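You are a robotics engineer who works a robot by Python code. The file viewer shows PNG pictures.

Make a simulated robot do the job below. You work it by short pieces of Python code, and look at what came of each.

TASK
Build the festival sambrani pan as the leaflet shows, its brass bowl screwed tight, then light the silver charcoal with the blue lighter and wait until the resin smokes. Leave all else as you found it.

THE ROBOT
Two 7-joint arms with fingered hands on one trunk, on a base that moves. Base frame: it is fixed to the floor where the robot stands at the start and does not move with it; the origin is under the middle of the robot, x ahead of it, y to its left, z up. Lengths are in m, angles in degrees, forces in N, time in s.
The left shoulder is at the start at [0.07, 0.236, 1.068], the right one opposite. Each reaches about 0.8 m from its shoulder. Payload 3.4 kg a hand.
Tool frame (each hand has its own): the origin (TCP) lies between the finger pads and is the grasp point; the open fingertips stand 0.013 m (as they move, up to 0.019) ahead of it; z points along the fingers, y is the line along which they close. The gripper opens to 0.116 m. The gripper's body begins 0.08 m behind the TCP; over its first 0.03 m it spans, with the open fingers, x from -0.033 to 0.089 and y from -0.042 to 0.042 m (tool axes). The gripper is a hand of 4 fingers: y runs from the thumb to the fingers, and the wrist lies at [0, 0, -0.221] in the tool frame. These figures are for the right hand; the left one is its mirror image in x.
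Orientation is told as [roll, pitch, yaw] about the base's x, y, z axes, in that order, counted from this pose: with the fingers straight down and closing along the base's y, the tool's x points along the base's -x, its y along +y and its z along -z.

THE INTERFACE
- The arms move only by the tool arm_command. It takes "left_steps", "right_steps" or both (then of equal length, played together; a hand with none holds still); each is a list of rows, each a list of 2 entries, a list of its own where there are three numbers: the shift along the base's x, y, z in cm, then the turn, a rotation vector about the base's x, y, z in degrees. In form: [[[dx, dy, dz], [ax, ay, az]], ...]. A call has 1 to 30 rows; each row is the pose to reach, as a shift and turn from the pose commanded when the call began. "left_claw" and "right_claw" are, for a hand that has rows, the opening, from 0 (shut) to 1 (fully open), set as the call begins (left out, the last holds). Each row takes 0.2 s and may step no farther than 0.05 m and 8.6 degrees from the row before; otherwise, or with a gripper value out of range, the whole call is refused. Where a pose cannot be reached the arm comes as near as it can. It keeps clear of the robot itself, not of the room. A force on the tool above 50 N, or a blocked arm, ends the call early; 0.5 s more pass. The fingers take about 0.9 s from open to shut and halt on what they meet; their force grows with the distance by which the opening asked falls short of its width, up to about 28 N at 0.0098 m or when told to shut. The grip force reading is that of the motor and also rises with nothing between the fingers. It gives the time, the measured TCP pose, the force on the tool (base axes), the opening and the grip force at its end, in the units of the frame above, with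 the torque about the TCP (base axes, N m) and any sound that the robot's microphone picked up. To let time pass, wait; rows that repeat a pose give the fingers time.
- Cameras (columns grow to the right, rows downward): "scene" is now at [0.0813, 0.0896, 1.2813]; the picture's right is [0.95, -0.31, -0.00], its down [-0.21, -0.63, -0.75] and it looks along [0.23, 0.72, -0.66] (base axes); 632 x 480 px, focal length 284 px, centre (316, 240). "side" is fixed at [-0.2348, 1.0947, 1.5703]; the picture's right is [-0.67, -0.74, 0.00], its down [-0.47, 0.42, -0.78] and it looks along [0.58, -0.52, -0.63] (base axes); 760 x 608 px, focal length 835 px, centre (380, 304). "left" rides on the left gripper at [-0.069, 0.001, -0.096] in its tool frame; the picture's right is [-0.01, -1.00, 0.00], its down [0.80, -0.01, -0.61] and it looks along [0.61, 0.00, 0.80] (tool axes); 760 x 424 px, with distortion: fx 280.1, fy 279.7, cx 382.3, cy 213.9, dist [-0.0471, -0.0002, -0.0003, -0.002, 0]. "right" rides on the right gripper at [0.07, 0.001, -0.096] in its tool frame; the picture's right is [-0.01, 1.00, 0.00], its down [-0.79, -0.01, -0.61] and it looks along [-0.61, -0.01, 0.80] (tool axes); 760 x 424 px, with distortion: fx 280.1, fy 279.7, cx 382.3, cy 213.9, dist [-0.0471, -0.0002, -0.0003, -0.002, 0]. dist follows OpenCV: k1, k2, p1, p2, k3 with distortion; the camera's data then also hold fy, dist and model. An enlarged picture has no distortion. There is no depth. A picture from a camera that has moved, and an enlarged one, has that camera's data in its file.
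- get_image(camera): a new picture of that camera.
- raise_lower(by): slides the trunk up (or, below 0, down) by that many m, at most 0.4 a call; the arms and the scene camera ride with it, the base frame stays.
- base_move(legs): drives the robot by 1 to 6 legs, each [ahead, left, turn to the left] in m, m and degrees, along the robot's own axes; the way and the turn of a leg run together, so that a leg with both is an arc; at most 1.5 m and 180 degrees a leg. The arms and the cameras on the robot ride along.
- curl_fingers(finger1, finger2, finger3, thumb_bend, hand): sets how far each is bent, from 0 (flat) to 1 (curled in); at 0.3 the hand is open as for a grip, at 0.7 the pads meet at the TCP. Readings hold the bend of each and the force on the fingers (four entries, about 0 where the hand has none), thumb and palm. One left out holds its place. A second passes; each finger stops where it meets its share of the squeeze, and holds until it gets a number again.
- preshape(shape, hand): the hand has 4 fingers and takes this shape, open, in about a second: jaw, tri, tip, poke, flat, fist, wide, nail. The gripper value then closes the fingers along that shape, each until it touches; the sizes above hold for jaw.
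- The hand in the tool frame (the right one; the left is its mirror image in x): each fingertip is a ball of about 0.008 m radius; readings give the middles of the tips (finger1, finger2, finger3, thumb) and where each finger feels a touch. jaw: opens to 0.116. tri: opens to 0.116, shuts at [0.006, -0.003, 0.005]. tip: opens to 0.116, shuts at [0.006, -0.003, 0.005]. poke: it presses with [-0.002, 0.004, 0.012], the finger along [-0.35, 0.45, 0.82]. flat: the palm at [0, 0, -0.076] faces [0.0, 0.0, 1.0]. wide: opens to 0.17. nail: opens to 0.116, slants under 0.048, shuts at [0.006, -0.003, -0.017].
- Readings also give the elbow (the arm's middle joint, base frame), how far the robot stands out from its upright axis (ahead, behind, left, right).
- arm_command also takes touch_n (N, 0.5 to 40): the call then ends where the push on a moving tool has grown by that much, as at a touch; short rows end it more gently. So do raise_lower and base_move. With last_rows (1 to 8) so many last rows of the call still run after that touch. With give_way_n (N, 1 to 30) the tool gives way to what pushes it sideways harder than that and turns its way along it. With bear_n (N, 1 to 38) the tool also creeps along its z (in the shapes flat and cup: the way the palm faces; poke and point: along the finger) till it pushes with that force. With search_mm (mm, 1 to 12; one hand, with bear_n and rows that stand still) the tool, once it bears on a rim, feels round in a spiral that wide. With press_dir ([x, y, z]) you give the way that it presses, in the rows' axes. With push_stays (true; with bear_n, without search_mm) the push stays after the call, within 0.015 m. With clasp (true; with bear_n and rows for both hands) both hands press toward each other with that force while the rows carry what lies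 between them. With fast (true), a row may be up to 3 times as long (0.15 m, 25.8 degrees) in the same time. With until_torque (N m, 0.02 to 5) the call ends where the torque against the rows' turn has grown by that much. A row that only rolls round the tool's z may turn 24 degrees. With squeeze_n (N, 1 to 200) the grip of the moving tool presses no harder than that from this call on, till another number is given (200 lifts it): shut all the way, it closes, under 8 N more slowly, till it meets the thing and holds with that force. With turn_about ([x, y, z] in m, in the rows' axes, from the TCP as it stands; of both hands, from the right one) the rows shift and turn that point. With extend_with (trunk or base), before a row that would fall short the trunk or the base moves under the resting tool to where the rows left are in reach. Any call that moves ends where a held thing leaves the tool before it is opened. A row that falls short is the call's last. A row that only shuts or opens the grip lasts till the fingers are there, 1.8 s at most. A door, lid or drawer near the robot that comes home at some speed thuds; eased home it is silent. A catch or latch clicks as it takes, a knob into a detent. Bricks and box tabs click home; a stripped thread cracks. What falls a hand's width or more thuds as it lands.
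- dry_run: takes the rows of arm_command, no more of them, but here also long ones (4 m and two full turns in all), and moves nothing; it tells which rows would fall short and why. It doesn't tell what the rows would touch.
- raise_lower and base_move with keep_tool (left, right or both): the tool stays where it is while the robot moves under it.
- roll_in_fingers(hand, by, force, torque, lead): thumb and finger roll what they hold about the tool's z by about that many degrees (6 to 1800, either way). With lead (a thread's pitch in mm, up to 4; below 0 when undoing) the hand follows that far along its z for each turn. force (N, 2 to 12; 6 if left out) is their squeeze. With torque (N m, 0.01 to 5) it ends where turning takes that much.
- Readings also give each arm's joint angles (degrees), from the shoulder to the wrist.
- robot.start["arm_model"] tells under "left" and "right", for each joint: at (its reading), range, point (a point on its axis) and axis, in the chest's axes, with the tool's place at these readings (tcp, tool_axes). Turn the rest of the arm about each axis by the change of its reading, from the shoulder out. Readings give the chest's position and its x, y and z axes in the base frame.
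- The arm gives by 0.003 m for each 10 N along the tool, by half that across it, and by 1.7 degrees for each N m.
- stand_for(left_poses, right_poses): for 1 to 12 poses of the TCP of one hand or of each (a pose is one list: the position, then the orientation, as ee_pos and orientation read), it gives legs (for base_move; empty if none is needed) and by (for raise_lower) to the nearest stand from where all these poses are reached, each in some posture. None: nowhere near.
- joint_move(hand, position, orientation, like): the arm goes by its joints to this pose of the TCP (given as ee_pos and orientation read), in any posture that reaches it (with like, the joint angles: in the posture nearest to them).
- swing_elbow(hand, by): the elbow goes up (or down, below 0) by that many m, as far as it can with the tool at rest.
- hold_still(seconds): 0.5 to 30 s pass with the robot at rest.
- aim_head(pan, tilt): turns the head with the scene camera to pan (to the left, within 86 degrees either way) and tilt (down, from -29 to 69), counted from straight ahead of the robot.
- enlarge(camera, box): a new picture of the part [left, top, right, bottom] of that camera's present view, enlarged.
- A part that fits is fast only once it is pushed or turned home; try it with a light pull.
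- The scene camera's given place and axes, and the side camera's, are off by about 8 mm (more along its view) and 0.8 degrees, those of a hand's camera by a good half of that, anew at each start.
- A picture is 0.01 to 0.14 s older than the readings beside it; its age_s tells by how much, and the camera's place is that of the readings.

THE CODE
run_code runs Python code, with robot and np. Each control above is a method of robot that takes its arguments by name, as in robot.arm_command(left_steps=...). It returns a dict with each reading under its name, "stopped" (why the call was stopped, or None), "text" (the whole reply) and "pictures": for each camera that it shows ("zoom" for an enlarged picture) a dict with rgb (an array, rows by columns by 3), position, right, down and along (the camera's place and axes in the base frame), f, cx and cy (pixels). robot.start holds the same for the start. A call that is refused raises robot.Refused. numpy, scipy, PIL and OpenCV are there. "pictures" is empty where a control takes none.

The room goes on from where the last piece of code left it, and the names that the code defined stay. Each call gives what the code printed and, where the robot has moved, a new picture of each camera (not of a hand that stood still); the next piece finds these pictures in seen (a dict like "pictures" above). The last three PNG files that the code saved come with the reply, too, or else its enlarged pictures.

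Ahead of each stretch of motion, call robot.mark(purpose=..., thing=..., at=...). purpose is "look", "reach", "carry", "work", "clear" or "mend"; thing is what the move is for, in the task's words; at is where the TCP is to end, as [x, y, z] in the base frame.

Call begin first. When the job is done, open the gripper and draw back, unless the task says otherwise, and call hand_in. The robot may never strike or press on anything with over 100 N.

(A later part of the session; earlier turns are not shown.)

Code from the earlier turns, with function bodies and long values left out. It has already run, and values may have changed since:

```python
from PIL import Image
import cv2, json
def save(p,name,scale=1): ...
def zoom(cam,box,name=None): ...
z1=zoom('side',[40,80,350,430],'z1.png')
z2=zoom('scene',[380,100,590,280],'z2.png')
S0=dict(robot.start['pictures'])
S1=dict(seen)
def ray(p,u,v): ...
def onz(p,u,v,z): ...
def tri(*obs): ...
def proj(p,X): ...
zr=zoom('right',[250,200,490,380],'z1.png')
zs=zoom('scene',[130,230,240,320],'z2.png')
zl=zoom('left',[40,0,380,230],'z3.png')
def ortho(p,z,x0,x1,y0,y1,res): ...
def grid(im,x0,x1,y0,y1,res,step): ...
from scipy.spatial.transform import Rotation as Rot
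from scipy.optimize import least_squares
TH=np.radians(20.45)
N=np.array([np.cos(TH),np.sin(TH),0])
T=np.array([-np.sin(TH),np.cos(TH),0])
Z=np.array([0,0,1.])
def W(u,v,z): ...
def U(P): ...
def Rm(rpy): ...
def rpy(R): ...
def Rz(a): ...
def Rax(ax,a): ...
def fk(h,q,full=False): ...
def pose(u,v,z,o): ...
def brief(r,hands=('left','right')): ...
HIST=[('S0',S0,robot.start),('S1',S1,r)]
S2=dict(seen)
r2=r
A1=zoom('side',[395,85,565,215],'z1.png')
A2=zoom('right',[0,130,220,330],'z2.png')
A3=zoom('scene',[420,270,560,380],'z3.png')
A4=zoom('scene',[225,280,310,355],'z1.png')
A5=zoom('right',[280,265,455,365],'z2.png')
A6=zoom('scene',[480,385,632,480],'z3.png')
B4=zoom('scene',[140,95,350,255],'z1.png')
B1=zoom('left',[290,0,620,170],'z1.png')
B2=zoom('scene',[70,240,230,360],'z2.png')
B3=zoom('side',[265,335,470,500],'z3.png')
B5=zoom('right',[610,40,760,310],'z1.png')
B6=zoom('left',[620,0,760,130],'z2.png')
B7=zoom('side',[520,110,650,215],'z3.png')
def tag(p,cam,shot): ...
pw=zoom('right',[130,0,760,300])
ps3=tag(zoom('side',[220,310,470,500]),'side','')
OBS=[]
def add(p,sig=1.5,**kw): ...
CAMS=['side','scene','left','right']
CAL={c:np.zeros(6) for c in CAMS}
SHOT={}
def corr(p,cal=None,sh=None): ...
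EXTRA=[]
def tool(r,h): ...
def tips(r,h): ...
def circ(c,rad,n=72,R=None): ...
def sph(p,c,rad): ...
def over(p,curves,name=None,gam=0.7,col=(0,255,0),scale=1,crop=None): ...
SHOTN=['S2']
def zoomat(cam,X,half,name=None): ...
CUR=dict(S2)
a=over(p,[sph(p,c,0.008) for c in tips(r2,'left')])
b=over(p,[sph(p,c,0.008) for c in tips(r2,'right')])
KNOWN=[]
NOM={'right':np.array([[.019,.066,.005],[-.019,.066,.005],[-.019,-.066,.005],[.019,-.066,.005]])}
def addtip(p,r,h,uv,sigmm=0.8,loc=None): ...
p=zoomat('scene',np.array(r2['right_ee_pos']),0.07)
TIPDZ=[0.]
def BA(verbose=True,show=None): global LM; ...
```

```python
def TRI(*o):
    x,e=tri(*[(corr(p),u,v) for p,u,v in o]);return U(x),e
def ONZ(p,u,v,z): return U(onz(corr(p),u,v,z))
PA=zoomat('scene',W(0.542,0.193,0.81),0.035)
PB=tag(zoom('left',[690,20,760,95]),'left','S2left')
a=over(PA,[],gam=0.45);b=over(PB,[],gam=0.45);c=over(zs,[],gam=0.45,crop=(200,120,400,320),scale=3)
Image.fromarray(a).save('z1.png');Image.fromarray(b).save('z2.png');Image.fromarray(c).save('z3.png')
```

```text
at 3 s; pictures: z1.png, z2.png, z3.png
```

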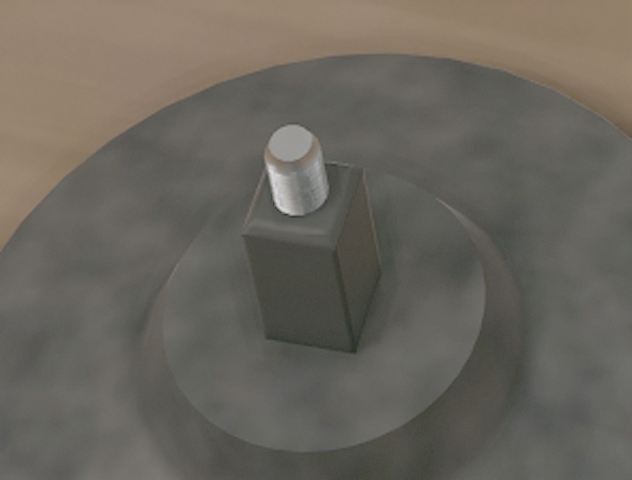

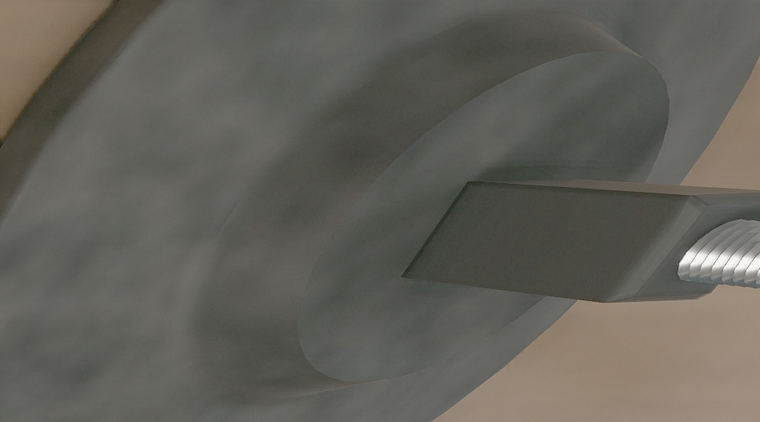

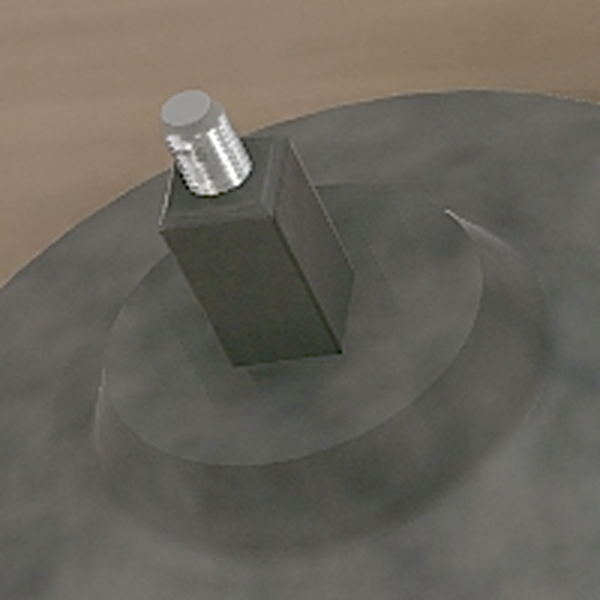

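```python
def uncrop(uv,off,s): return (off[0]+(uv[0]+.5)/s-.5,off[1]+(uv[1]+.5)/s-.5)
add(PA,Pbnl=(266,338),Pbnr=(356,352),Pbfr=(381,273),Ptnl=(244,235),Ptnr=(334,248),Ptfr=(364,167),PT=(291,143))
add(PB,Pbnl=(401,277),Pbfl=(468,181),Ptnl=(604,302),Ptfl=(691,195))
add(zs,1.0,**{k:uncrop(v,(200,120),3) for k,v in dict(Pbnl=(234,366),Pbnr=(343,352),Pbfr=(353,272),Ptnl=(160,232),Ptnr=(272,217),Ptfr=(287,137)).items()})
BA(show=['PT','Pbnl','Ptnl','Pbnr'])
def fitmodel(model,x0,obs):
    def f(x):
        M=model(x);return np.concatenate([(proj(corr(p),M[n])[0]-[u,v])/s for n,p,u,v,s in obs if n in M])
    s=least_squares(f,x0,x_scale=0.001);sd=np.sqrt(np.diag(np.linalg.pinv(s.jac.T@s.jac)))
    print('fit',s.x,'sd',sd,'rms',np.sqrt(np.mean(s.fun**2)));return s.x
def sq(u,v,yaw,a,z,pre):
    c,s=np.cos(yaw),np.sin(yaw)
    return {pre+k:W(u+a*(c*i-s*j),v+a*(s*i+c*j),z) for k,(i,j) in dict(nl=(-1,1),nr=(-1,-1),fr=(1,-1),fl=(1,1)).items()}
def mpost(x): return {**sq(x[0],x[1],x[2],x[3],x[4],'Pb'),**sq(x[0],x[1],x[2],x[3],x[5],'Pt'),'PT':W(x[0],x[1],x[6])}
xp=fitmodel(mpost,[0.542,0.193,0,0.007,0.785,0.82,0.835],OBS);print('post yaw',np.degrees(xp[2]))
add(A3,Hhfl=(178,218),Hhfr=(215,225),Hhnr=(221,257),Hhnl=(182,250));add(zr,Hhnr=(461,299),Hhnl=(488,294),Hhfl=(496,309),Hhfr=(468,314))
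def mhub(x): return {**sq(x[0],x[1],x[2],x[3],x[5],'H'),**sq(x[0],x[1],x[2],x[4],x[5],'Hh')}
xh=fitmodel(mhub,[0.58,-0.168,0,0.019,0.008,0.813],OBS);print('hub yaw',np.degrees(xh[2]))
z=xh[5]
print('bar',[ONZ(A3,*uv,z-0.006) for uv in [(245,234),(252,273),(530,290),(555,332)]])
print('bar A2',[ONZ(A2,*uv,z-0.006) for uv in [(120,180),(150,208),(380,179),(400,208)]])
print('grip',[ONZ(S0['side'],*uv,z-0.008) for uv in [(530,133),(549,113)]])
print('hub bottom',[ONZ(A3,246,300,zz) for zz in (0.805,0.803,0.801,0.799)])
print('block bottom',[ONZ(A3,211,339,zz) for zz in (0.768,0.766,0.764)])
for k,uv in dict(a=(163,316),b=(485,290),c=(303,451)).items(): print(ONZ(PA,*uv,xp[4]))
print([ONZ(A4,*uv,0.768) for uv in [(114,270),(512,230),(330,71),(290,427)]])
```

```text
side [ 2.  -4.   2.5] [-0.3  -0.01 -0.07] sd [2.5 2.3 2.5]
scene [  4.5   4.4 -11.3] [-0.29  0.35 -0.76] sd [1.2 1.6 1.1]
left [ 5.2 -1.  -2.3] [-0.19  0.25  0.13] sd [0.6 0.9 0.9]
right [-2.   2.7 -1.6] [-0.17 -0.12 -0.06] sd [0.6 0.9 1. ]
PT [0.5427 0.1935 0.8343] [0.8 0.9 1.8]
Pbnl [0.535  0.1999 0.7915] [0.5 0.5 1.2]
Pbnr [0.5357 0.186  0.7917] [1.  1.1 2.4]
Ptnl [0.5351 0.1997 0.8199] [0.5 0.5 1.2]
tipdz [np.float64(0.0002916182740752103)] rms 0.493870714793307 [('LTnr', 'S1left', [0.4, -2.0]), ('DH', 'S1scene', [1.6, -1.2])]
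fit [0.5423 0.1933 0.0464 0.0069 0.7914 0.8201 0.8347] sd [0.0001 0.0001 0.0069 0.     0.0001 0.0001 0.0003] rms 0.5194130316290916
post yaw 2.6589354910836276
fit [ 0.5836 -0.1687 -0.0102  0.0186  0.0075  0.8126] sd [0.0004 0.0003 0.0092 0.0002 0.0002 0.0005] rms 0.7239321048454335
hub yaw -0.5861748028880207
bar [array([ 0.5934, -0.1908,  0.8066]), array([ 0.5755, -0.1907,  0.8066]), array([ 0.5931, -0.3009,  0.8066]), array([ 0.5759, -0.3049,  0.8066])]
bar A2 [array([ 0.5756, -0.3182,  0.8066]), array([ 0.593 , -0.3191,  0.8066]), array([ 0.5754, -0.1954,  0.8066]), array([ 0.5933, -0.1963,  0.8066])]
grip [array([ 0.5838, -0.328 ,  0.8046]), array([ 0.5789, -0.4267,  0.8046])]
hub bottom [array([ 0.5635, -0.1871,  0.805 ]), array([ 0.5647, -0.1881,  0.803 ]), array([ 0.5659, -0.189 ,  0.801 ]), array([ 0.5671, -0.19  ,  0.799 ])]
block bottom [array([ 0.5639, -0.1874,  0.768 ]), array([ 0.565 , -0.1882,  0.766 ]), array([ 0.5661, -0.1891,  0.764 ])]
[0.5351 0.2163 0.7914]
[0.5501 0.1706 0.7914]
[0.5187 0.1883 0.7914]
[array([0.5171, 0.2496, 0.768 ]), array([0.5576, 0.134 , 0.768 ]), array([0.6015, 0.2091, 0.768 ]), array([0.4821, 0.18  , 0.768 ])]
at 3 s; pictures: none, as the robot has not moved
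```

```python
from scipy.spatial.transform import Slerp
ST=dict(r2)
def upd(r):
    global ST
    ST=r;return r
def RT(yaw,tilt=0,tdir=0):
    """hand down, yaw in table axes; fingers leaned by tilt toward the table direction tdir"""
    R=Rm([0,0,np.degrees(TH)+yaw])
    if tilt:
        d=np.cos(np.radians(tdir))*N+np.sin(np.radians(tdir))*T
        R=Rax(np.cross(-Z,d),tilt)@R
    return R
def dense(P0,R0_,wps,blend):
    Ps=[np.array(P0,float)];Rs=[R0_]
    for P,R in wps: Ps.append(np.array(Ps[-1] if P is None else P,float));Rs.append(Rs[-1] if R is None else R)
    n=len(Ps)-1;L=[np.linalg.norm(Ps[i+1]-Ps[i]) for i in range(n)]
    sl=Slerp(np.arange(n+1),Rot.from_matrix(np.array(Rs)))
    lin=lambda t:(lambda i:Ps[i]+(Ps[i+1]-Ps[i])*(t-i))(min(int(t),n-1))
    ts=[];pts=[];t0=0.
    for i in range(1,n+1):
        if i<n:
            b=min(blend,0.48*L[i-1],0.48*L[i]);ta=i-b/max(L[i-1],1e-9);tb=i+b/max(L[i],1e-9)
        else: ta=tb=n
        for t in np.linspace(t0,ta,40,endpoint=(i==n)): ts.append(t);pts.append(lin(t))
        if i<n:
            for s in np.linspace(0,1,30,endpoint=False):
                ts.append((1-s)**2*ta+2*s*(1-s)*i+s*s*tb);pts.append((1-s)**2*lin(ta)+2*s*(1-s)*Ps[i]+s*s*lin(tb))
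        t0=tb
    return np.array(pts),sl(np.clip(ts,0,n)),np.array(ts),sl
def plan(P0,R0_,wps,v=0.04,w=7.5,blend=0.04,n=None,ramp=(2,3)):
    pts,rs,ts,sl=dense(P0,R0_,wps,blend)
    ds=np.maximum(np.linalg.norm(np.diff(pts,axis=0),axis=1)/v,np.degrees((rs[1:]*rs[:-1].inv()).magnitude())/w)+1e-9
    s=np.concatenate([[0],np.cumsum(ds)])
    def prof(m):
        k=np.arange(m)+0.5;return np.minimum(1,np.minimum((k+0.3)/ramp[0],(m-k+0.1)/ramp[1]))
    if n is None:
        n=1
        while prof(n).sum()<s[-1]: n+=1
    c=np.cumsum(prof(n));c=c/c[-1]*s[-1]
    P=np.stack([np.interp(c,s,pts[:,j]) for j in range(3)],1);R=sl(np.clip(np.interp(c,s,ts),0,len(wps))).as_matrix()
    return P,R
def torows(P0,R0_,P,R):
    return [[[round(float(a),3) for a in (p-P0)*100],[round(float(a),3) for a in Rot.from_matrix(q@R0_.T).as_rotvec(degrees=True)]] for p,q in zip(P,R)]
def mkrows(hw,hold=0,**kw):
    pl={h:plan(*tool(ST,h),wps,**kw) for h,wps in hw.items()}
    n=max(len(p[0]) for p in pl.values());kw2=dict(kw);kw2['n']=n
    out={}
    for h,wps in hw.items():
        rows=torows(*tool(ST,h),*plan(*tool(ST,h),wps,**kw2));out[h+'_steps']=rows+[rows[-1]]*hold
    return out
def dry(hw,**kw):
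    a=mkrows(hw,**kw);print(len(list(a.values())[0]),'rows:',robot.dry_run(**a)['text'])
def go(hw,opt={},show=True,**kw):
    a=mkrows(hw,**kw);r=upd(robot.arm_command(**a,**opt))
    if show: brief(r,list(hw))
    return r
def snap(name):
    """tag the pictures that came after the last piece of code"""
    for c,p in seen.items():
        CUR[c]=tag(dict(p),c,name+c)
    HIST.append((name,dict(CUR),ST))
for yaw in (90,-90):
    dry({'right':[(W(0.5843,-0.274,0.875),RT(yaw))]})
    dry({'right':[(W(0.5843,-0.274,0.875),RT(yaw)),(W(0.5843,-0.274,0.807),None),(W(0.5843,-0.274,0.86),None),(W(0.547,0.088,0.86),RT(yaw+2.7)),(W(0.547,0.088,0.796),None)]},n=30)
```

```text
15 rows: every row is in reach
right fingertips at the last pose, as now bent (base frame): [[0.589, -0.093, 0.87], [0.576, -0.057, 0.87], [0.699, -0.011, 0.87], [0.713, -0.047, 0.87]]
30 rows: every row is in reach
right fingertips at the last pose, as now bent (base frame): [[0.43, 0.231, 0.791], [0.415, 0.266, 0.791], [0.536, 0.318, 0.791], [0.551, 0.283, 0.791]]
15 rows: every row is in reach
right fingertips at the last pose, as now bent (base frame): [[0.699, -0.011, 0.87], [0.713, -0.047, 0.87], [0.589, -0.093, 0.87], [0.576, -0.057, 0.87]]
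30 rows: every row is in reach
right fingertips at the last pose, as now bent (base frame): [[0.536, 0.318, 0.791], [0.551, 0.283, 0.791], [0.429, 0.231, 0.791], [0.415, 0.266, 0.791]]
at 3 s; pictures: scene, side
```

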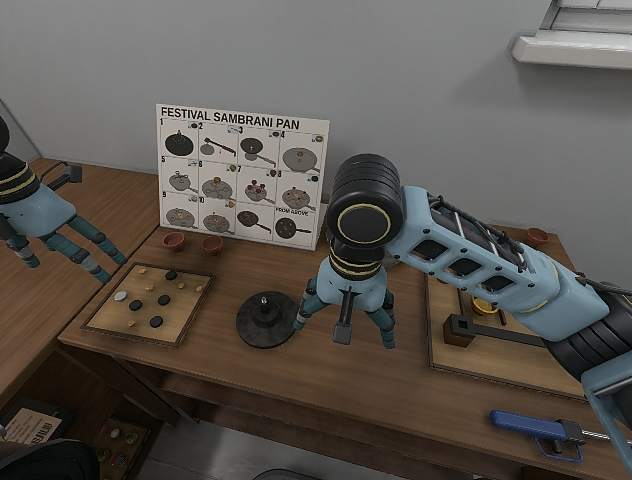

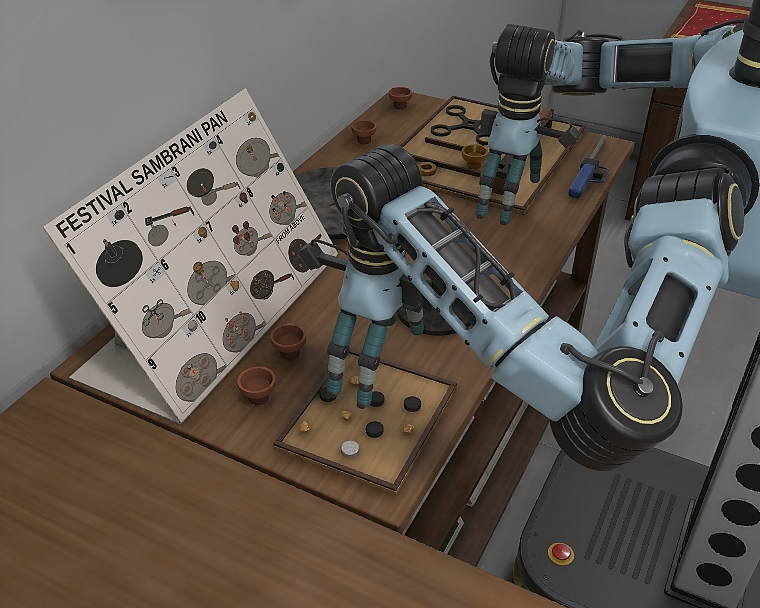

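```python
robot.mark(purpose='reach',thing='handle',at=W(0.5843,-0.274,0.807).tolist())
r=go({'right':[(W(0.5843,-0.274,0.89),RT(88)),(W(0.5843,-0.274,0.86),RT(90))]},opt=dict(right_claw=0.42))
```

```text
t 6.8 stopped: None base [0.1301, 0.0803, 20.7] chest z 1.0693
  right U [ 0.5868 -0.2742  0.8584] rpy [0.0, -0.2, 110.6] F [-0.2, -0.1, 0.1] Tq [0.0, -0.01, 0.01] w 0.0482 gf 0.0 ff [0.0, 0.0, 0.1, 0.1, 0.0, 0.0] q [76.2, 69.8, -72.1, 112.0, 87.5, -96.1, -138.6]
  >> ["right joints allow a turn about the tool's z of: [310.0, -30.0]"]
at 7 s; pictures: scene, right, side
```

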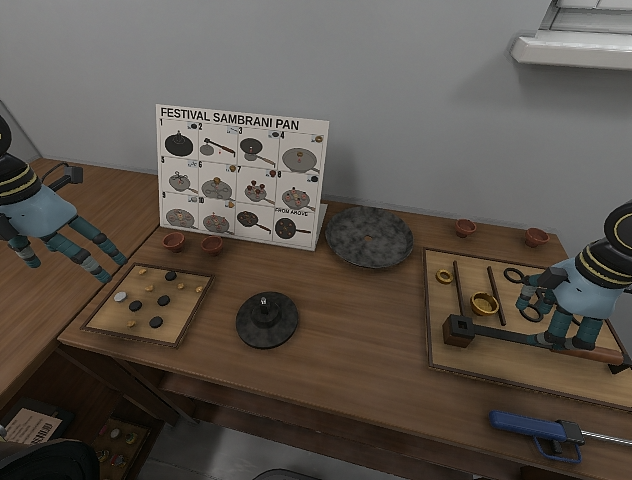

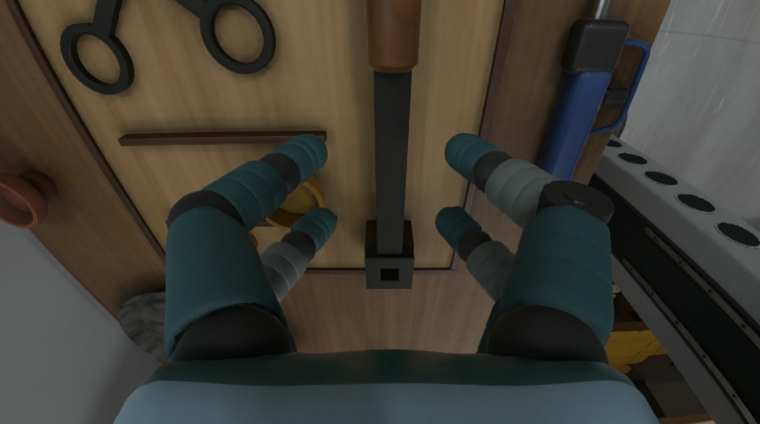

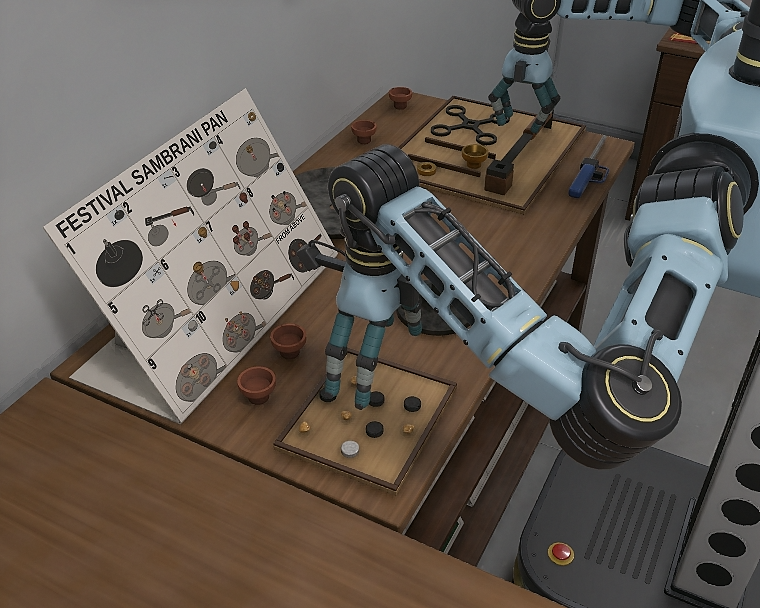

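```python
snap('S3')
C1=tag(zoom('right',[330,205,450,300],'z1.png'),'right','S3right')
C2=tag(zoom('scene',[420,250,560,356],'z2.png'),'scene','S3scene')
C3=tag(zoom('side',[405,95,545,207],'z3.png'),'side','')
```

```text
at 7 s; pictures: z1.png, z2.png, z3.png
```

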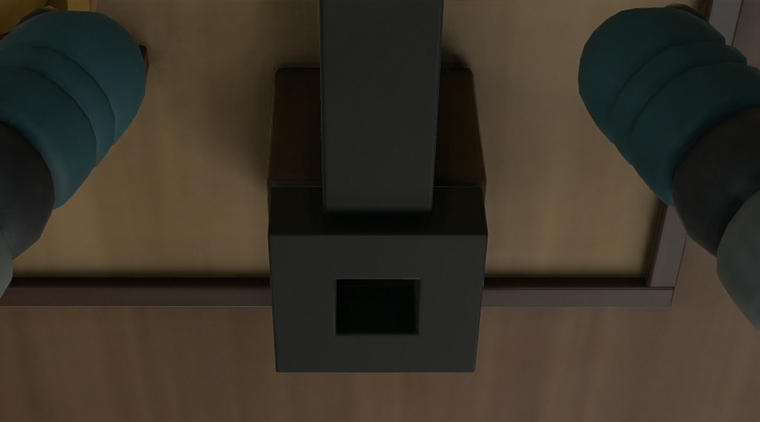

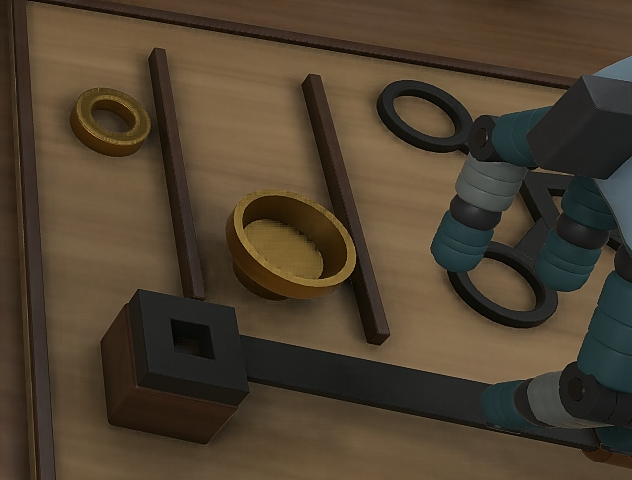

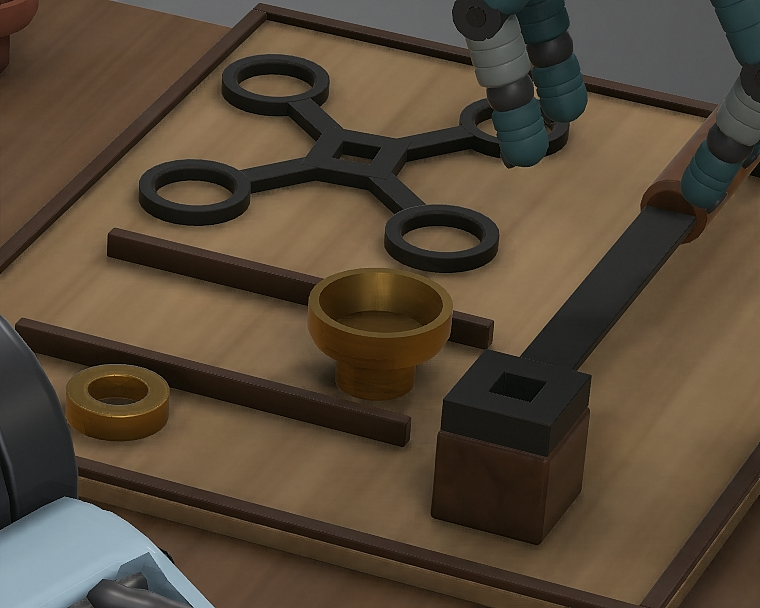

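```python
C4=tag(zoom('scene',[318,198,422,277],'z1.png'),'scene','S3scene')
C5=tag(zoom('scene',[445,195,560,282],'z2.png'),'scene','S3scene')
C6=tag(zoom('right',[20,0,300,150],'z3.png'),'right','S3right')
```

```text
at 7 s; pictures: z1.png, z2.png, z3.png
```

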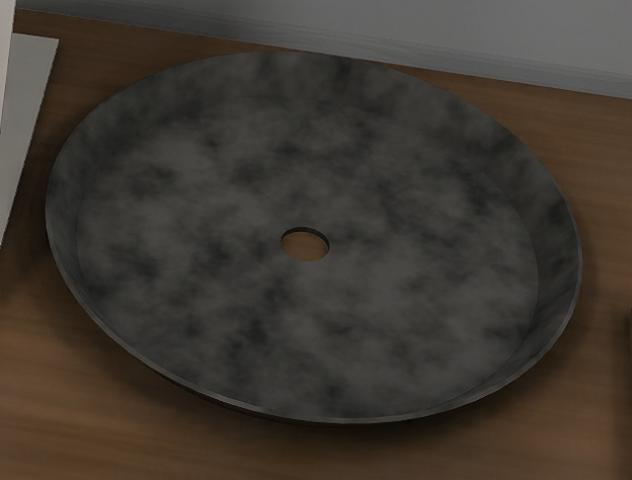

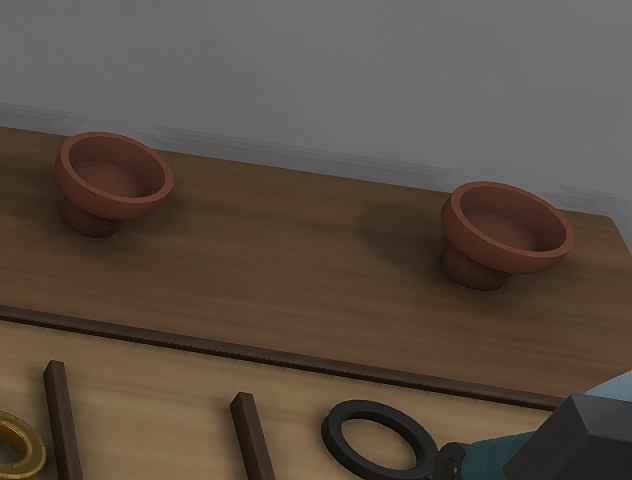

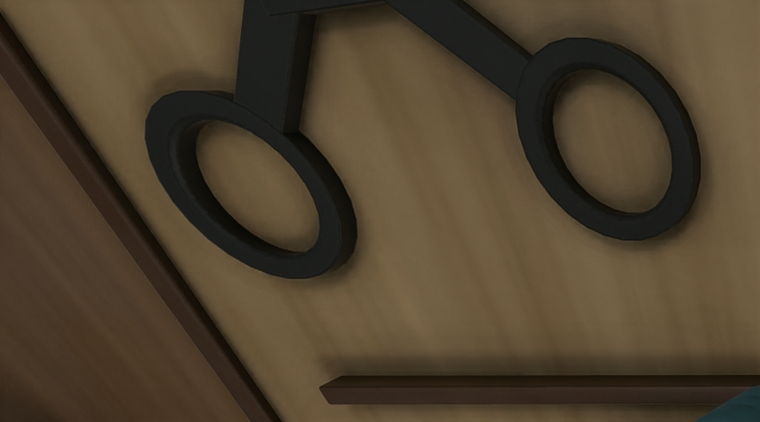

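```python
C7=tag(zoom('side',[335,75,430,151],'z1.png'),'side','')
C8=tag(zoom('right',[500,0,700,190],'z2.png'),'right','S3right')
C9=tag(zoom('scene',[540,310,632,390],'z3.png'),'scene','S3scene')
```

```text
at 7 s; pictures: z1.png, z2.png, z3.png
```

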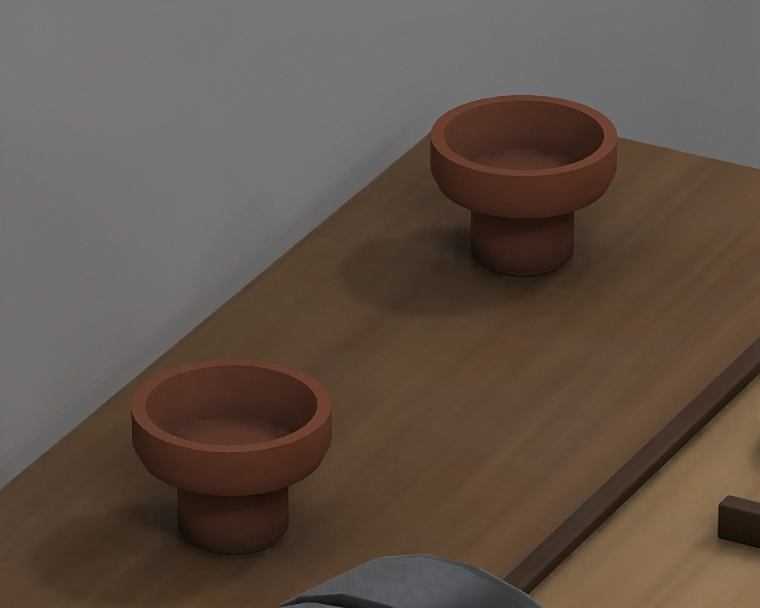

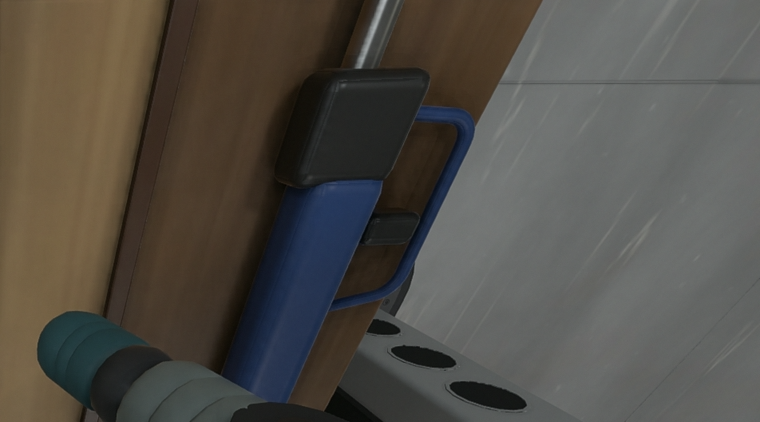

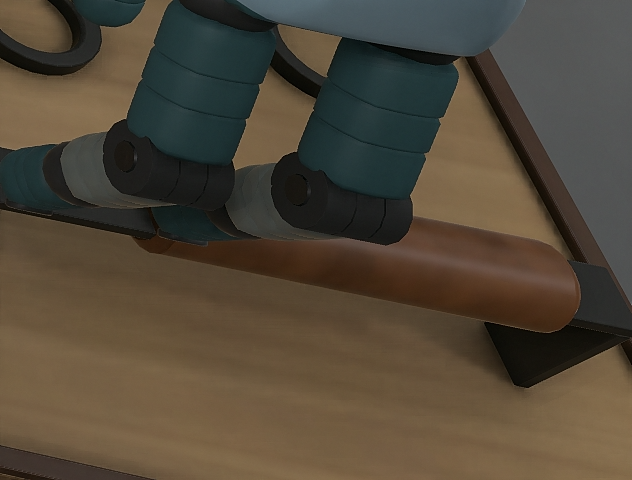

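```python
add(C1,Hfr=(269,235),Hnr=(488,235),Hnl=(476,372),Hfl=(275,372),Hhfr=(335,279),Hhnr=(420,279),Hhnl=(418,334),Hhfl=(336,334))
add(C2,Hfl=(136,289),Hfr=(234,307),Hnr=(249,391),Hnl=(147,373),Hhfl=(170,319),Hhfr=(208,326),Hhnr=(214,359),Hhnl=(175,352),SP=(110,115),BW=(294,240),Sfl=(427,114))
add(C3,Hfl=(442,401),Hfr=(486,350),Hnr=(591,373),Hnl=(551,427),Hhfl=(489,393),Hhfr=(504,372),Hhnr=(547,382),Hhnl=(532,402),SP=(117,387),BW=(380,303),Snl=(442,233),Sfl=(194,185),Sfr=(276,79),Sc=(356,149))
add(C4,DH=(305,244));add(C5,K3=(117,167),K4=(512,219));add(C7,K3=(232,405),K4=(524,135))
OBS[:]=[o for o in OBS if not(o[0]=='DH' and o[1] is S1['scene'])]
BA(show=['PT','Hfl','Hfr','Hnl','Hnr','SP','BW','Sfl','Sfr','Sc','DH','K3','K4','Cs'])
xh=fitmodel(mhub,xh,OBS);xp=fitmodel(mpost,xp,OBS)
print(ST['right_fingertips'])
for z in (0.805,0.807,0.809): print([ONZ(C1,*uv,z) for uv in [(324,211),(432,211),(321,2),(441,2)]])
print([ONZ(CUR['right'],*uv,0.808) for uv in [(375,75),(410,75)]])
```

```text
side [ 2.5 -4.   2.5] [-0.31 -0.04 -0.07] sd [1.9 2.1 2.4]
scene [  4.7   4.4 -10.9] [-0.28  0.32 -0.78] sd [1.1 1.5 1. ]
left [ 5.3 -1.  -2.3] [-0.19  0.24  0.11] sd [0.6 0.9 0.9]
right [-1.8  2.9 -1.8] [-0.06 -0.14 -0.06] sd [0.5 0.8 0.9]
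BW [ 0.6562 -0.2275  0.7957] [1.2 1.  1.6]
Cs [0.5174 0.5057 0.7707] [0.5 0.5 1.1]
DH [0.8217 0.0156 0.761 ] [1.8 0.7 1.9]
Hfl [ 0.6032 -0.1497  0.8116] [0.5 0.5 1.2]
Hfr [ 0.6026 -0.1874  0.812 ] [0.5 0.5 1.2]
Hnl [ 0.5651 -0.1497  0.8119] [0.5 0.5 1.2]
Hnr [ 0.5653 -0.1872  0.8122] [0.5 0.5 1.2]
K3 [ 0.8953 -0.2267  0.7918] [1.5 1.  1.8]
K4 [ 0.9001 -0.399   0.7918] [2.  1.4 2. ]
PT [0.5428 0.1936 0.8341] [0.7 0.9 1.7]
SP [ 0.7259 -0.1615  0.7775] [1.2 0.9 1.6]
Sc [ 0.7256 -0.3745  0.7716] [3.5 3.5 2.9]
Sfl [ 0.7692 -0.3218  0.7708] [1.6 1.2 1.8]
Sfr [ 0.7784 -0.4188  0.77  ] [3.8 3.7 2.9]
tipdz [np.float64(0.00029616128120067014)] rms 0.49357592805065476 [('Hnr', 'S1right', [-1.1, 2.4])]
fit [ 0.584  -0.1686 -0.0028  0.0188  0.0075  0.812 ] sd [0.0001 0.0001 0.004  0.0001 0.0001 0.0001] rms 0.5868799140723241
fit [0.5424 0.1935 0.0468 0.0069 0.7913 0.82   0.8346] sd [0.0001 0.0001 0.0069 0.     0.0001 0.0001 0.0003] rms 0.5370144359209057
[[0.0182, 0.033, 0.0046], [-0.0185, 0.0316, 0.0045], [-0.0192, -0.0319, 0.0056], [0.0187, -0.0317, 0.0047]]
[array([ 0.5933, -0.1859,  0.805 ]), array([ 0.5743, -0.1858,  0.805 ]), array([ 0.5929, -0.2312,  0.805 ]), array([ 0.5745, -0.2311,  0.805 ])]
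[array([ 0.5932, -0.188 ,  0.807 ]), array([ 0.5745, -0.1878,  0.807 ]), array([ 0.5928, -0.2327,  0.807 ]), array([ 0.5746, -0.2325,  0.807 ])]
[array([ 0.5932, -0.19  ,  0.809 ]), array([ 0.5747, -0.1899,  0.809 ]), array([ 0.5927, -0.2341,  0.809 ]), array([ 0.5748, -0.234 ,  0.809 ])]
[array([ 0.5919, -0.3129,  0.808 ]), array([ 0.5746, -0.3128,  0.808 ])]
at 7 s; pictures: none, as the robot has not moved
```

```python
def onplane(p,u,v,n,d):
    o,e=ray(corr(p),u,v);return U(o+e*(d-o@n)/(e@n))
print('hub bottom',onplane(C1,300,187,T,-0.1874),'bar side',onplane(C2,400,409,N,0.5745),onplane(C2,400,417,N,0.5745))
def grip(h,claw=0,rows=1,show=True,**opt):
    r=upd(robot.arm_command(**{h+'_steps':[[[0,0,0],[0,0,0]]]*rows,h+'_claw':claw},**opt))
    if show: brief(r,[h]);print('   tips',r[h+'_fingertips'])
    return r
r=go({'right':[(W(0.5838,-0.272,0.808),RT(89.9))]},v=0.02)
if np.linalg.norm(U(r['right_ee_pos'])-[0.5838,-0.272,0.808])<0.002: r=grip('right',0)
```

```text
hub bottom [ 0.5976 -0.1874  0.8005] bar side [ 0.5745 -0.2467  0.8067] [ 0.5745 -0.2494  0.801 ]
t 9.0 stopped: None base [0.1301, 0.0803, 20.7] chest z 1.0698
  right U [ 0.5813 -0.2708  0.8083] rpy [0.0, 0.4, 110.0] F [-0.2, 0.3, 0.2] Tq [0.02, -0.02, 0.0] w 0.0482 gf 0.0 ff [0.1, 0.1, 0.1, 0.0, 0.0, 0.0] q [73.0, 70.1, -77.7, 113.0, 82.9, -88.9, -137.1]
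  >> ["right joints allow a turn about the tool's z of: [310.0, -30.0]"]
at 9 s; pictures: scene, right, side
```

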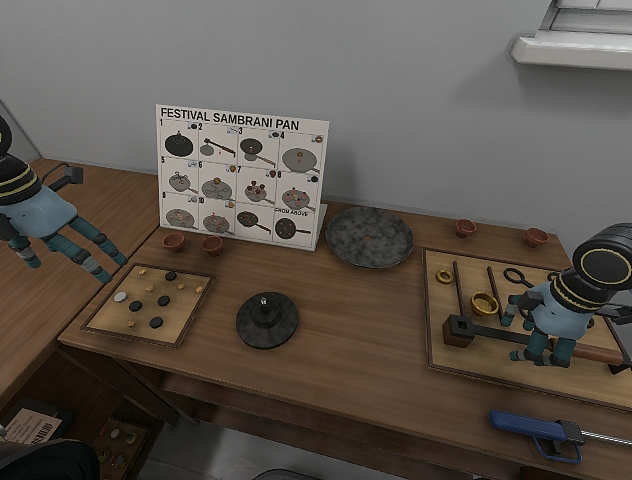

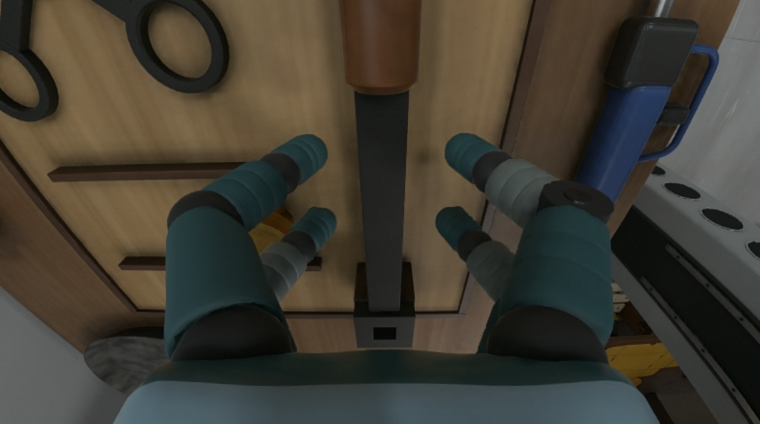

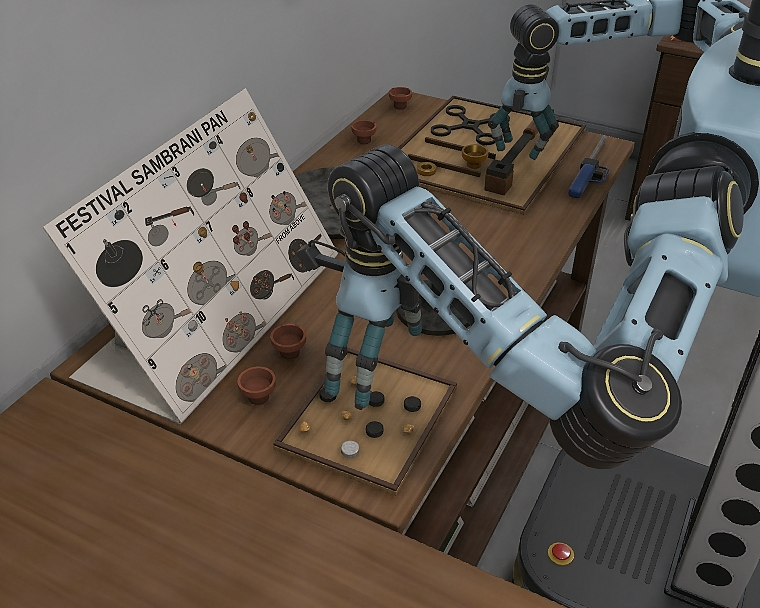

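```python
snap('S4')
CMD={'left':tool(r2,'left'),'right':(W(0.5813,-0.2718,0.8096),RT(89.9)@Rm([0.0,-0.2,110.6]).T@RT(90))}
def mkrows(hw,hold=0,**kw):
    pl={h:plan(*CMD[h],wps,**kw) for h,wps in hw.items()}
    n=max(len(p[0]) for p in pl.values());kw2=dict(kw);kw2['n']=n
    out={};end={}
    for h,wps in hw.items():
        P,R=plan(*CMD[h],wps,**kw2);rows=torows(*CMD[h],P,R);out[h+'_steps']=rows+[rows[-1]]*hold;end[h]=(P[-1],R[-1])
    return out,end
def dry(hw,**kw):
    a,_=mkrows(hw,**kw);print(len(list(a.values())[0]),'rows:',robot.dry_run(**a)['text'].split('\n')[0:1],[l for l in robot.dry_run(**a)['text'].split('\n')[1:] if 'fingertips' not in l])
def go(hw,opt={},show=True,**kw):
    a,end=mkrows(hw,**kw);r=upd(robot.arm_command(**a,**opt))
    free=r['stopped'] is None and not any(k in opt for k in ('bear_n','give_way_n'))
    for h in hw: CMD[h]=end[h] if free else tool(r,h)
    if show:
        brief(r,list(hw))
        for h in hw: print('   off mm',np.round(U(tool(r,h)[0]-end[h][0])*1e3,1),'deg',np.round(U(Rot.from_matrix(tool(r,h)[1]@end[h][1].T).as_rotvec(degrees=True)),1))
    return r
r=go({'right':[(W(0.5838,-0.2718,0.8086),RT(89.9))]},opt=dict(right_claw=0),n=1,hold=4)
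print(r['right_fingertips'])
```

```text
t 10.5 stopped: None base [0.1301, 0.0802, 20.7] chest z 1.0697
  right U [ 0.5851 -0.2725  0.8081] rpy [0.1, -0.2, 110.5] F [0.6, 0.0, -1.2] Tq [0.0, -0.02, 0.03] w 0.0135 gf 14.3 ff [0.4, 1.1, 0.8, 0.0, 1.2, 0.0] q [72.8, 69.8, -77.7, 112.0, 83.3, -88.6, -138.2]
  >> ["right joints allow a turn about the tool's z of: [310.0, -30.0]"]
   off mm [ 1.3 -0.7 -0.5] deg [0.2 0.1 0.2]
[[0.0188, 0.0164, 0.0048], [-0.019, 0.0156, 0.0042], [-0.0191, -0.015, 0.0046], [0.0192, -0.0153, 0.0056]]
at 11 s; pictures: scene, right, side
```

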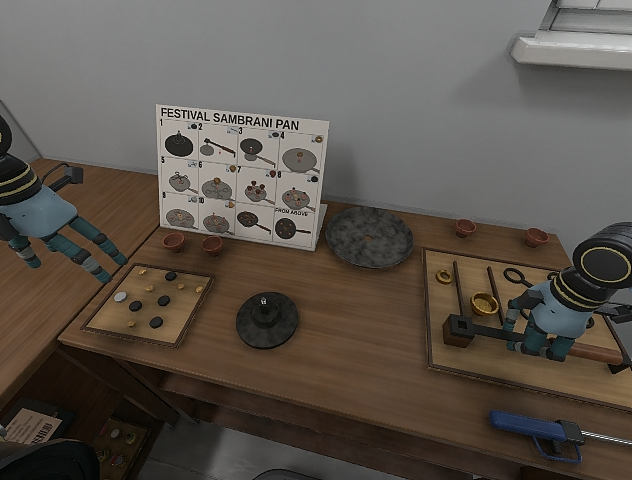

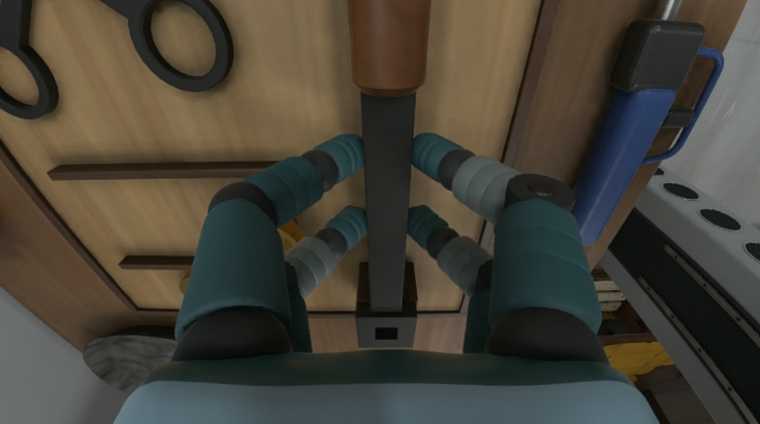

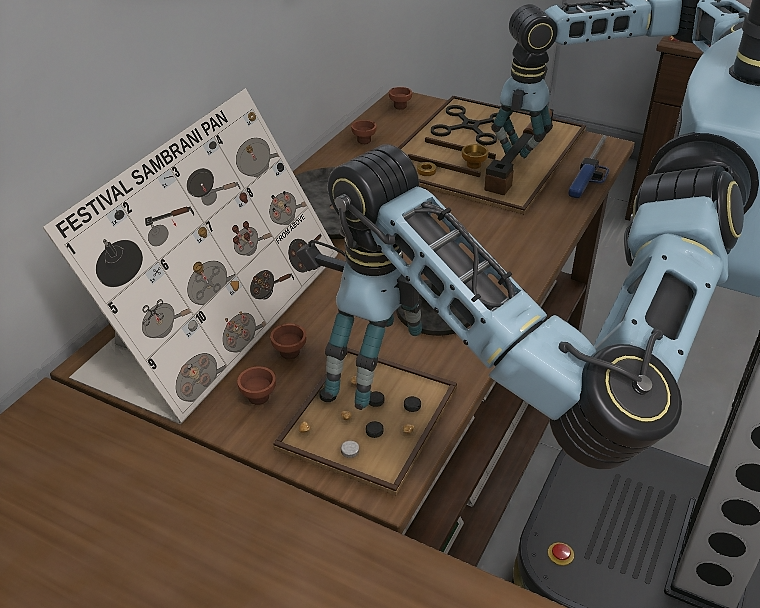

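```python
snap('S5');print(r['text']);G_h=tool(r,'right')
robot.mark(purpose='carry',thing='handle',at=W(0.547,0.09,0.80).tolist())
r=go({'right':[(W(0.5838,-0.2718,0.835),None)]},v=0.012)
print(r['text'])
```

```text
time_s: 10.5
left_ee_pos: [0.292, 0.626, 0.9247]
left_orientation: [-0.1, 0.1, 20.7]
left_ft_force: [0.3, 0.1, -0.1]
left_mean force: [-0.03, -0.21, 0.17]
left_torque: [-0.01, 0.01, 0.0]
left_gripper_width: 0.116
left_gripper_force: 0.0
left_shape: jaw
left_bend: [0.3, 0.3, 0.3, 0.3]
left_finger forces: [0.0, 0.1, 0.1, 0.0, 0.0, 0.0]
left_fingertips: [[-0.0191, 0.0652, 0.005], [0.0185, 0.0652, 0.0052], [0.0196, -0.0665, 0.0055], [-0.0192, -0.0662, 0.0052]]
left_joint angles: [-23.5, 75.8, 46.2, 115.7, 87.2, -115.2, 106.8]
left_elbow: [0.017, 0.5816, 1.0188]
right_ee_pos: [0.6434, -0.0509, 0.8081]
right_orientation: [0.1, -0.2, 110.5]
right_ft_force: [0.6, 0.0, -1.2]
right_mean force: [-0.06, -0.27, -0.35]
right_torque: [0.0, -0.02, 0.03]
right_gripper_width: 0.0135
right_gripper_force: 14.3
right_shape: jaw
right_bend: [0.64, 0.64, 0.65, 0.65]
right_finger forces: [0.4, 1.1, 0.8, 0.0, 1.2, 0.0]
right_fingertips: [[0.0188, 0.0164, 0.0048], [-0.019, 0.0156, 0.0042], [-0.0191, -0.015, 0.0046], [0.0192, -0.0153, 0.0056]]
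right_touch: [[0.0189, 0.0102, 0.0023], [-0.0189, 0.0097, 0.0018], [-0.0189, -0.009, 0.0029], [0.0187, -0.0084, 0.0015]]
right_joint angles: [72.8, 69.8, -77.7, 112.0, 83.3, -88.6, -138.2]
right_elbow: [0.4739, -0.3057, 1.039]
right joints allow a turn about the tool's z of: [310.0, -30.0]
trunk travel left (down, up): [-0.575, 0.365]
robot x, y, heading: [0.1301, 0.0802, 20.7]
stands out: [0.488, 0.263, 0.57, 0.55]
chest position: [0.132, 0.0818, 1.0697]
chest axes: [[0.9362, 0.3515, -0.0019], [-0.3515, 0.9362, -0.0004], [0.0016, 0.001, 1.0]]
head pan, tilt: [12.0, 44.9]
t 12.2 stopped: None base [0.1301, 0.0803, 20.7] chest z 1.0697
  right U [ 0.583  -0.2712  0.8342] rpy [0.1, -0.3, 110.5] F [-0.2, -0.7, -1.6] Tq [0.01, 0.02, -0.01] w 0.0072 gf 28.0 ff [0.2, 0.1, 0.0, 0.0, 0.2, 0.0] q [75.1, 70.1, -75.5, 112.7, 85.7, -92.3, -138.1]
  >> ["right joints allow a turn about the tool's z of: [310.0, -30.0]"]
   off mm [-0.8  0.6 -0.8] deg [0.3 0.1 0.2]
time_s: 12.2
left_ee_pos: [0.2921, 0.6259, 0.9249]
left_orientation: [-0.1, 0.1, 20.7]
left_ft_force: [0.1, -0.3, 0.3]
left_torque: [0.0, -0.01, 0.0]
left_gripper_width: 0.116
left_gripper_force: 0.1
left_shape: jaw
left_bend: [0.3, 0.3, 0.3, 0.3]
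left_finger forces: [0.0, 0.1, 0.0, 0.0, 0.0, 0.1]
left_fingertips: [[-0.0191, 0.0652, 0.005], [0.0185, 0.0652, 0.0052], [0.0196, -0.0665, 0.0055], [-0.0192, -0.0662, 0.0052]]
left_joint angles: [-23.5, 75.7, 46.2, 115.8, 87.2, -115.3, 106.8]
left_elbow: [0.0176, 0.575, 1.0207]
right_ee_pos: [0.641, -0.0504, 0.8342]
right_orientation: [0.1, -0.3, 110.5]
right_ft_force: [-0.2, -0.7, -1.6]
right_torque: [0.01, 0.02, -0.01]
right_gripper_width: 0.0072
right_gripper_force: 28.0
right_shape: jaw
right_bend: [0.73, 0.72, 0.71, 0.67]
right_finger forces: [0.2, 0.1, 0.0, 0.0, 0.2, 0.0]
right_fingertips: [[0.019, 0.0018, 0.0008], [-0.0181, 0.0039, 0.0026], [-0.0192, -0.0056, 0.0027], [0.0189, -0.0072, 0.0012]]
right_touch: [-, -, -, [0.0191, -0.0113, -0.0142]]
right_joint angles: [75.1, 70.1, -75.5, 112.7, 85.7, -92.3, -138.1]
right_elbow: [0.4761, -0.3057, 1.0467]
right joints allow a turn about the tool's z of: [310.0, -30.0]
trunk travel left (down, up): [-0.575, 0.365]
robot x, y, heading: [0.1301, 0.0803, 20.7]
stands out: [0.486, 0.263, 0.569, 0.552]
chest position: [0.1323, 0.0817, 1.0697]
chest axes: [[0.9362, 0.3515, -0.0021], [-0.3515, 0.9362, -0.0002], [0.0018, 0.0009, 1.0]]
head pan, tilt: [12.0, 44.9]
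at 12 s; pictures: scene, right, side
```

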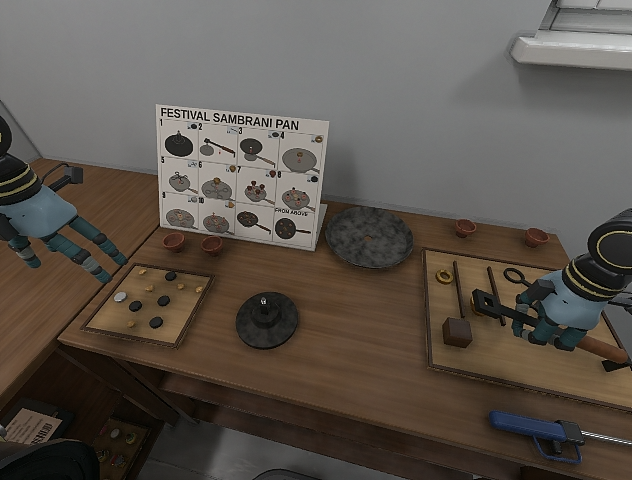

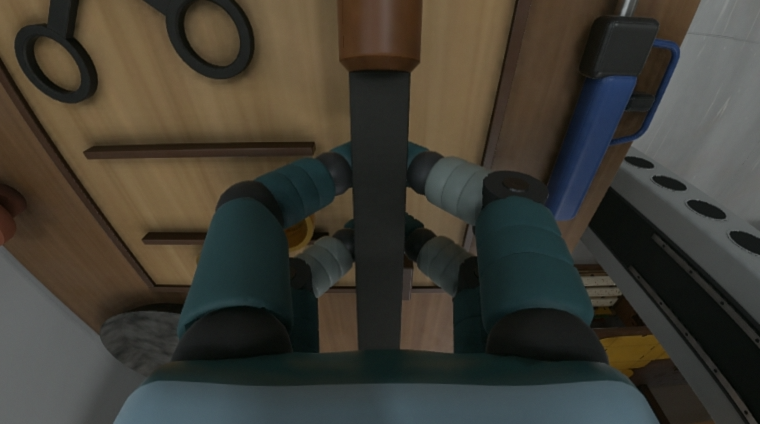

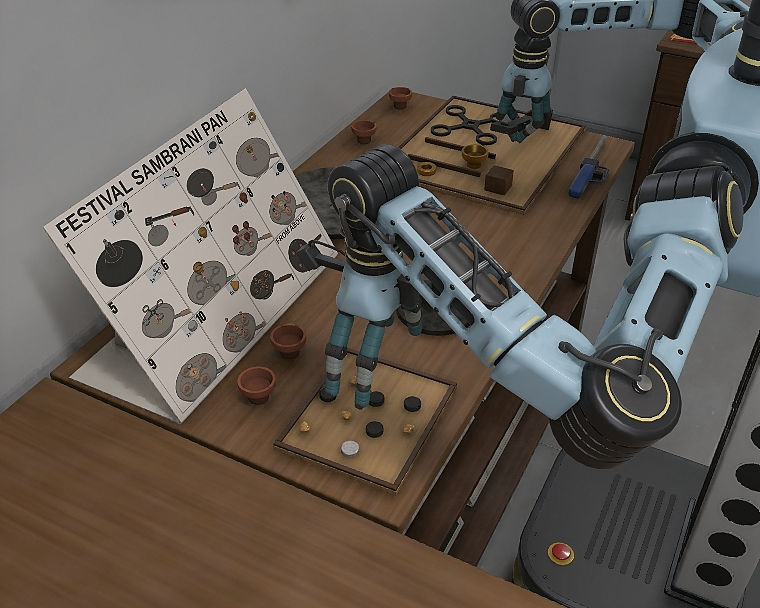

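```python
snap('S6')
D1=tag(zoom('scene',[435,260,632,400],'z1.png'),'scene','S6scene')
D2=tag(zoom('side',[455,75,595,200],'z2.png'),'side','')
D3=tag(zoom('right',[280,0,480,200],'z3.png'),'right','S6right')
```

```text
at 12 s; pictures: z1.png, z2.png, z3.png
```

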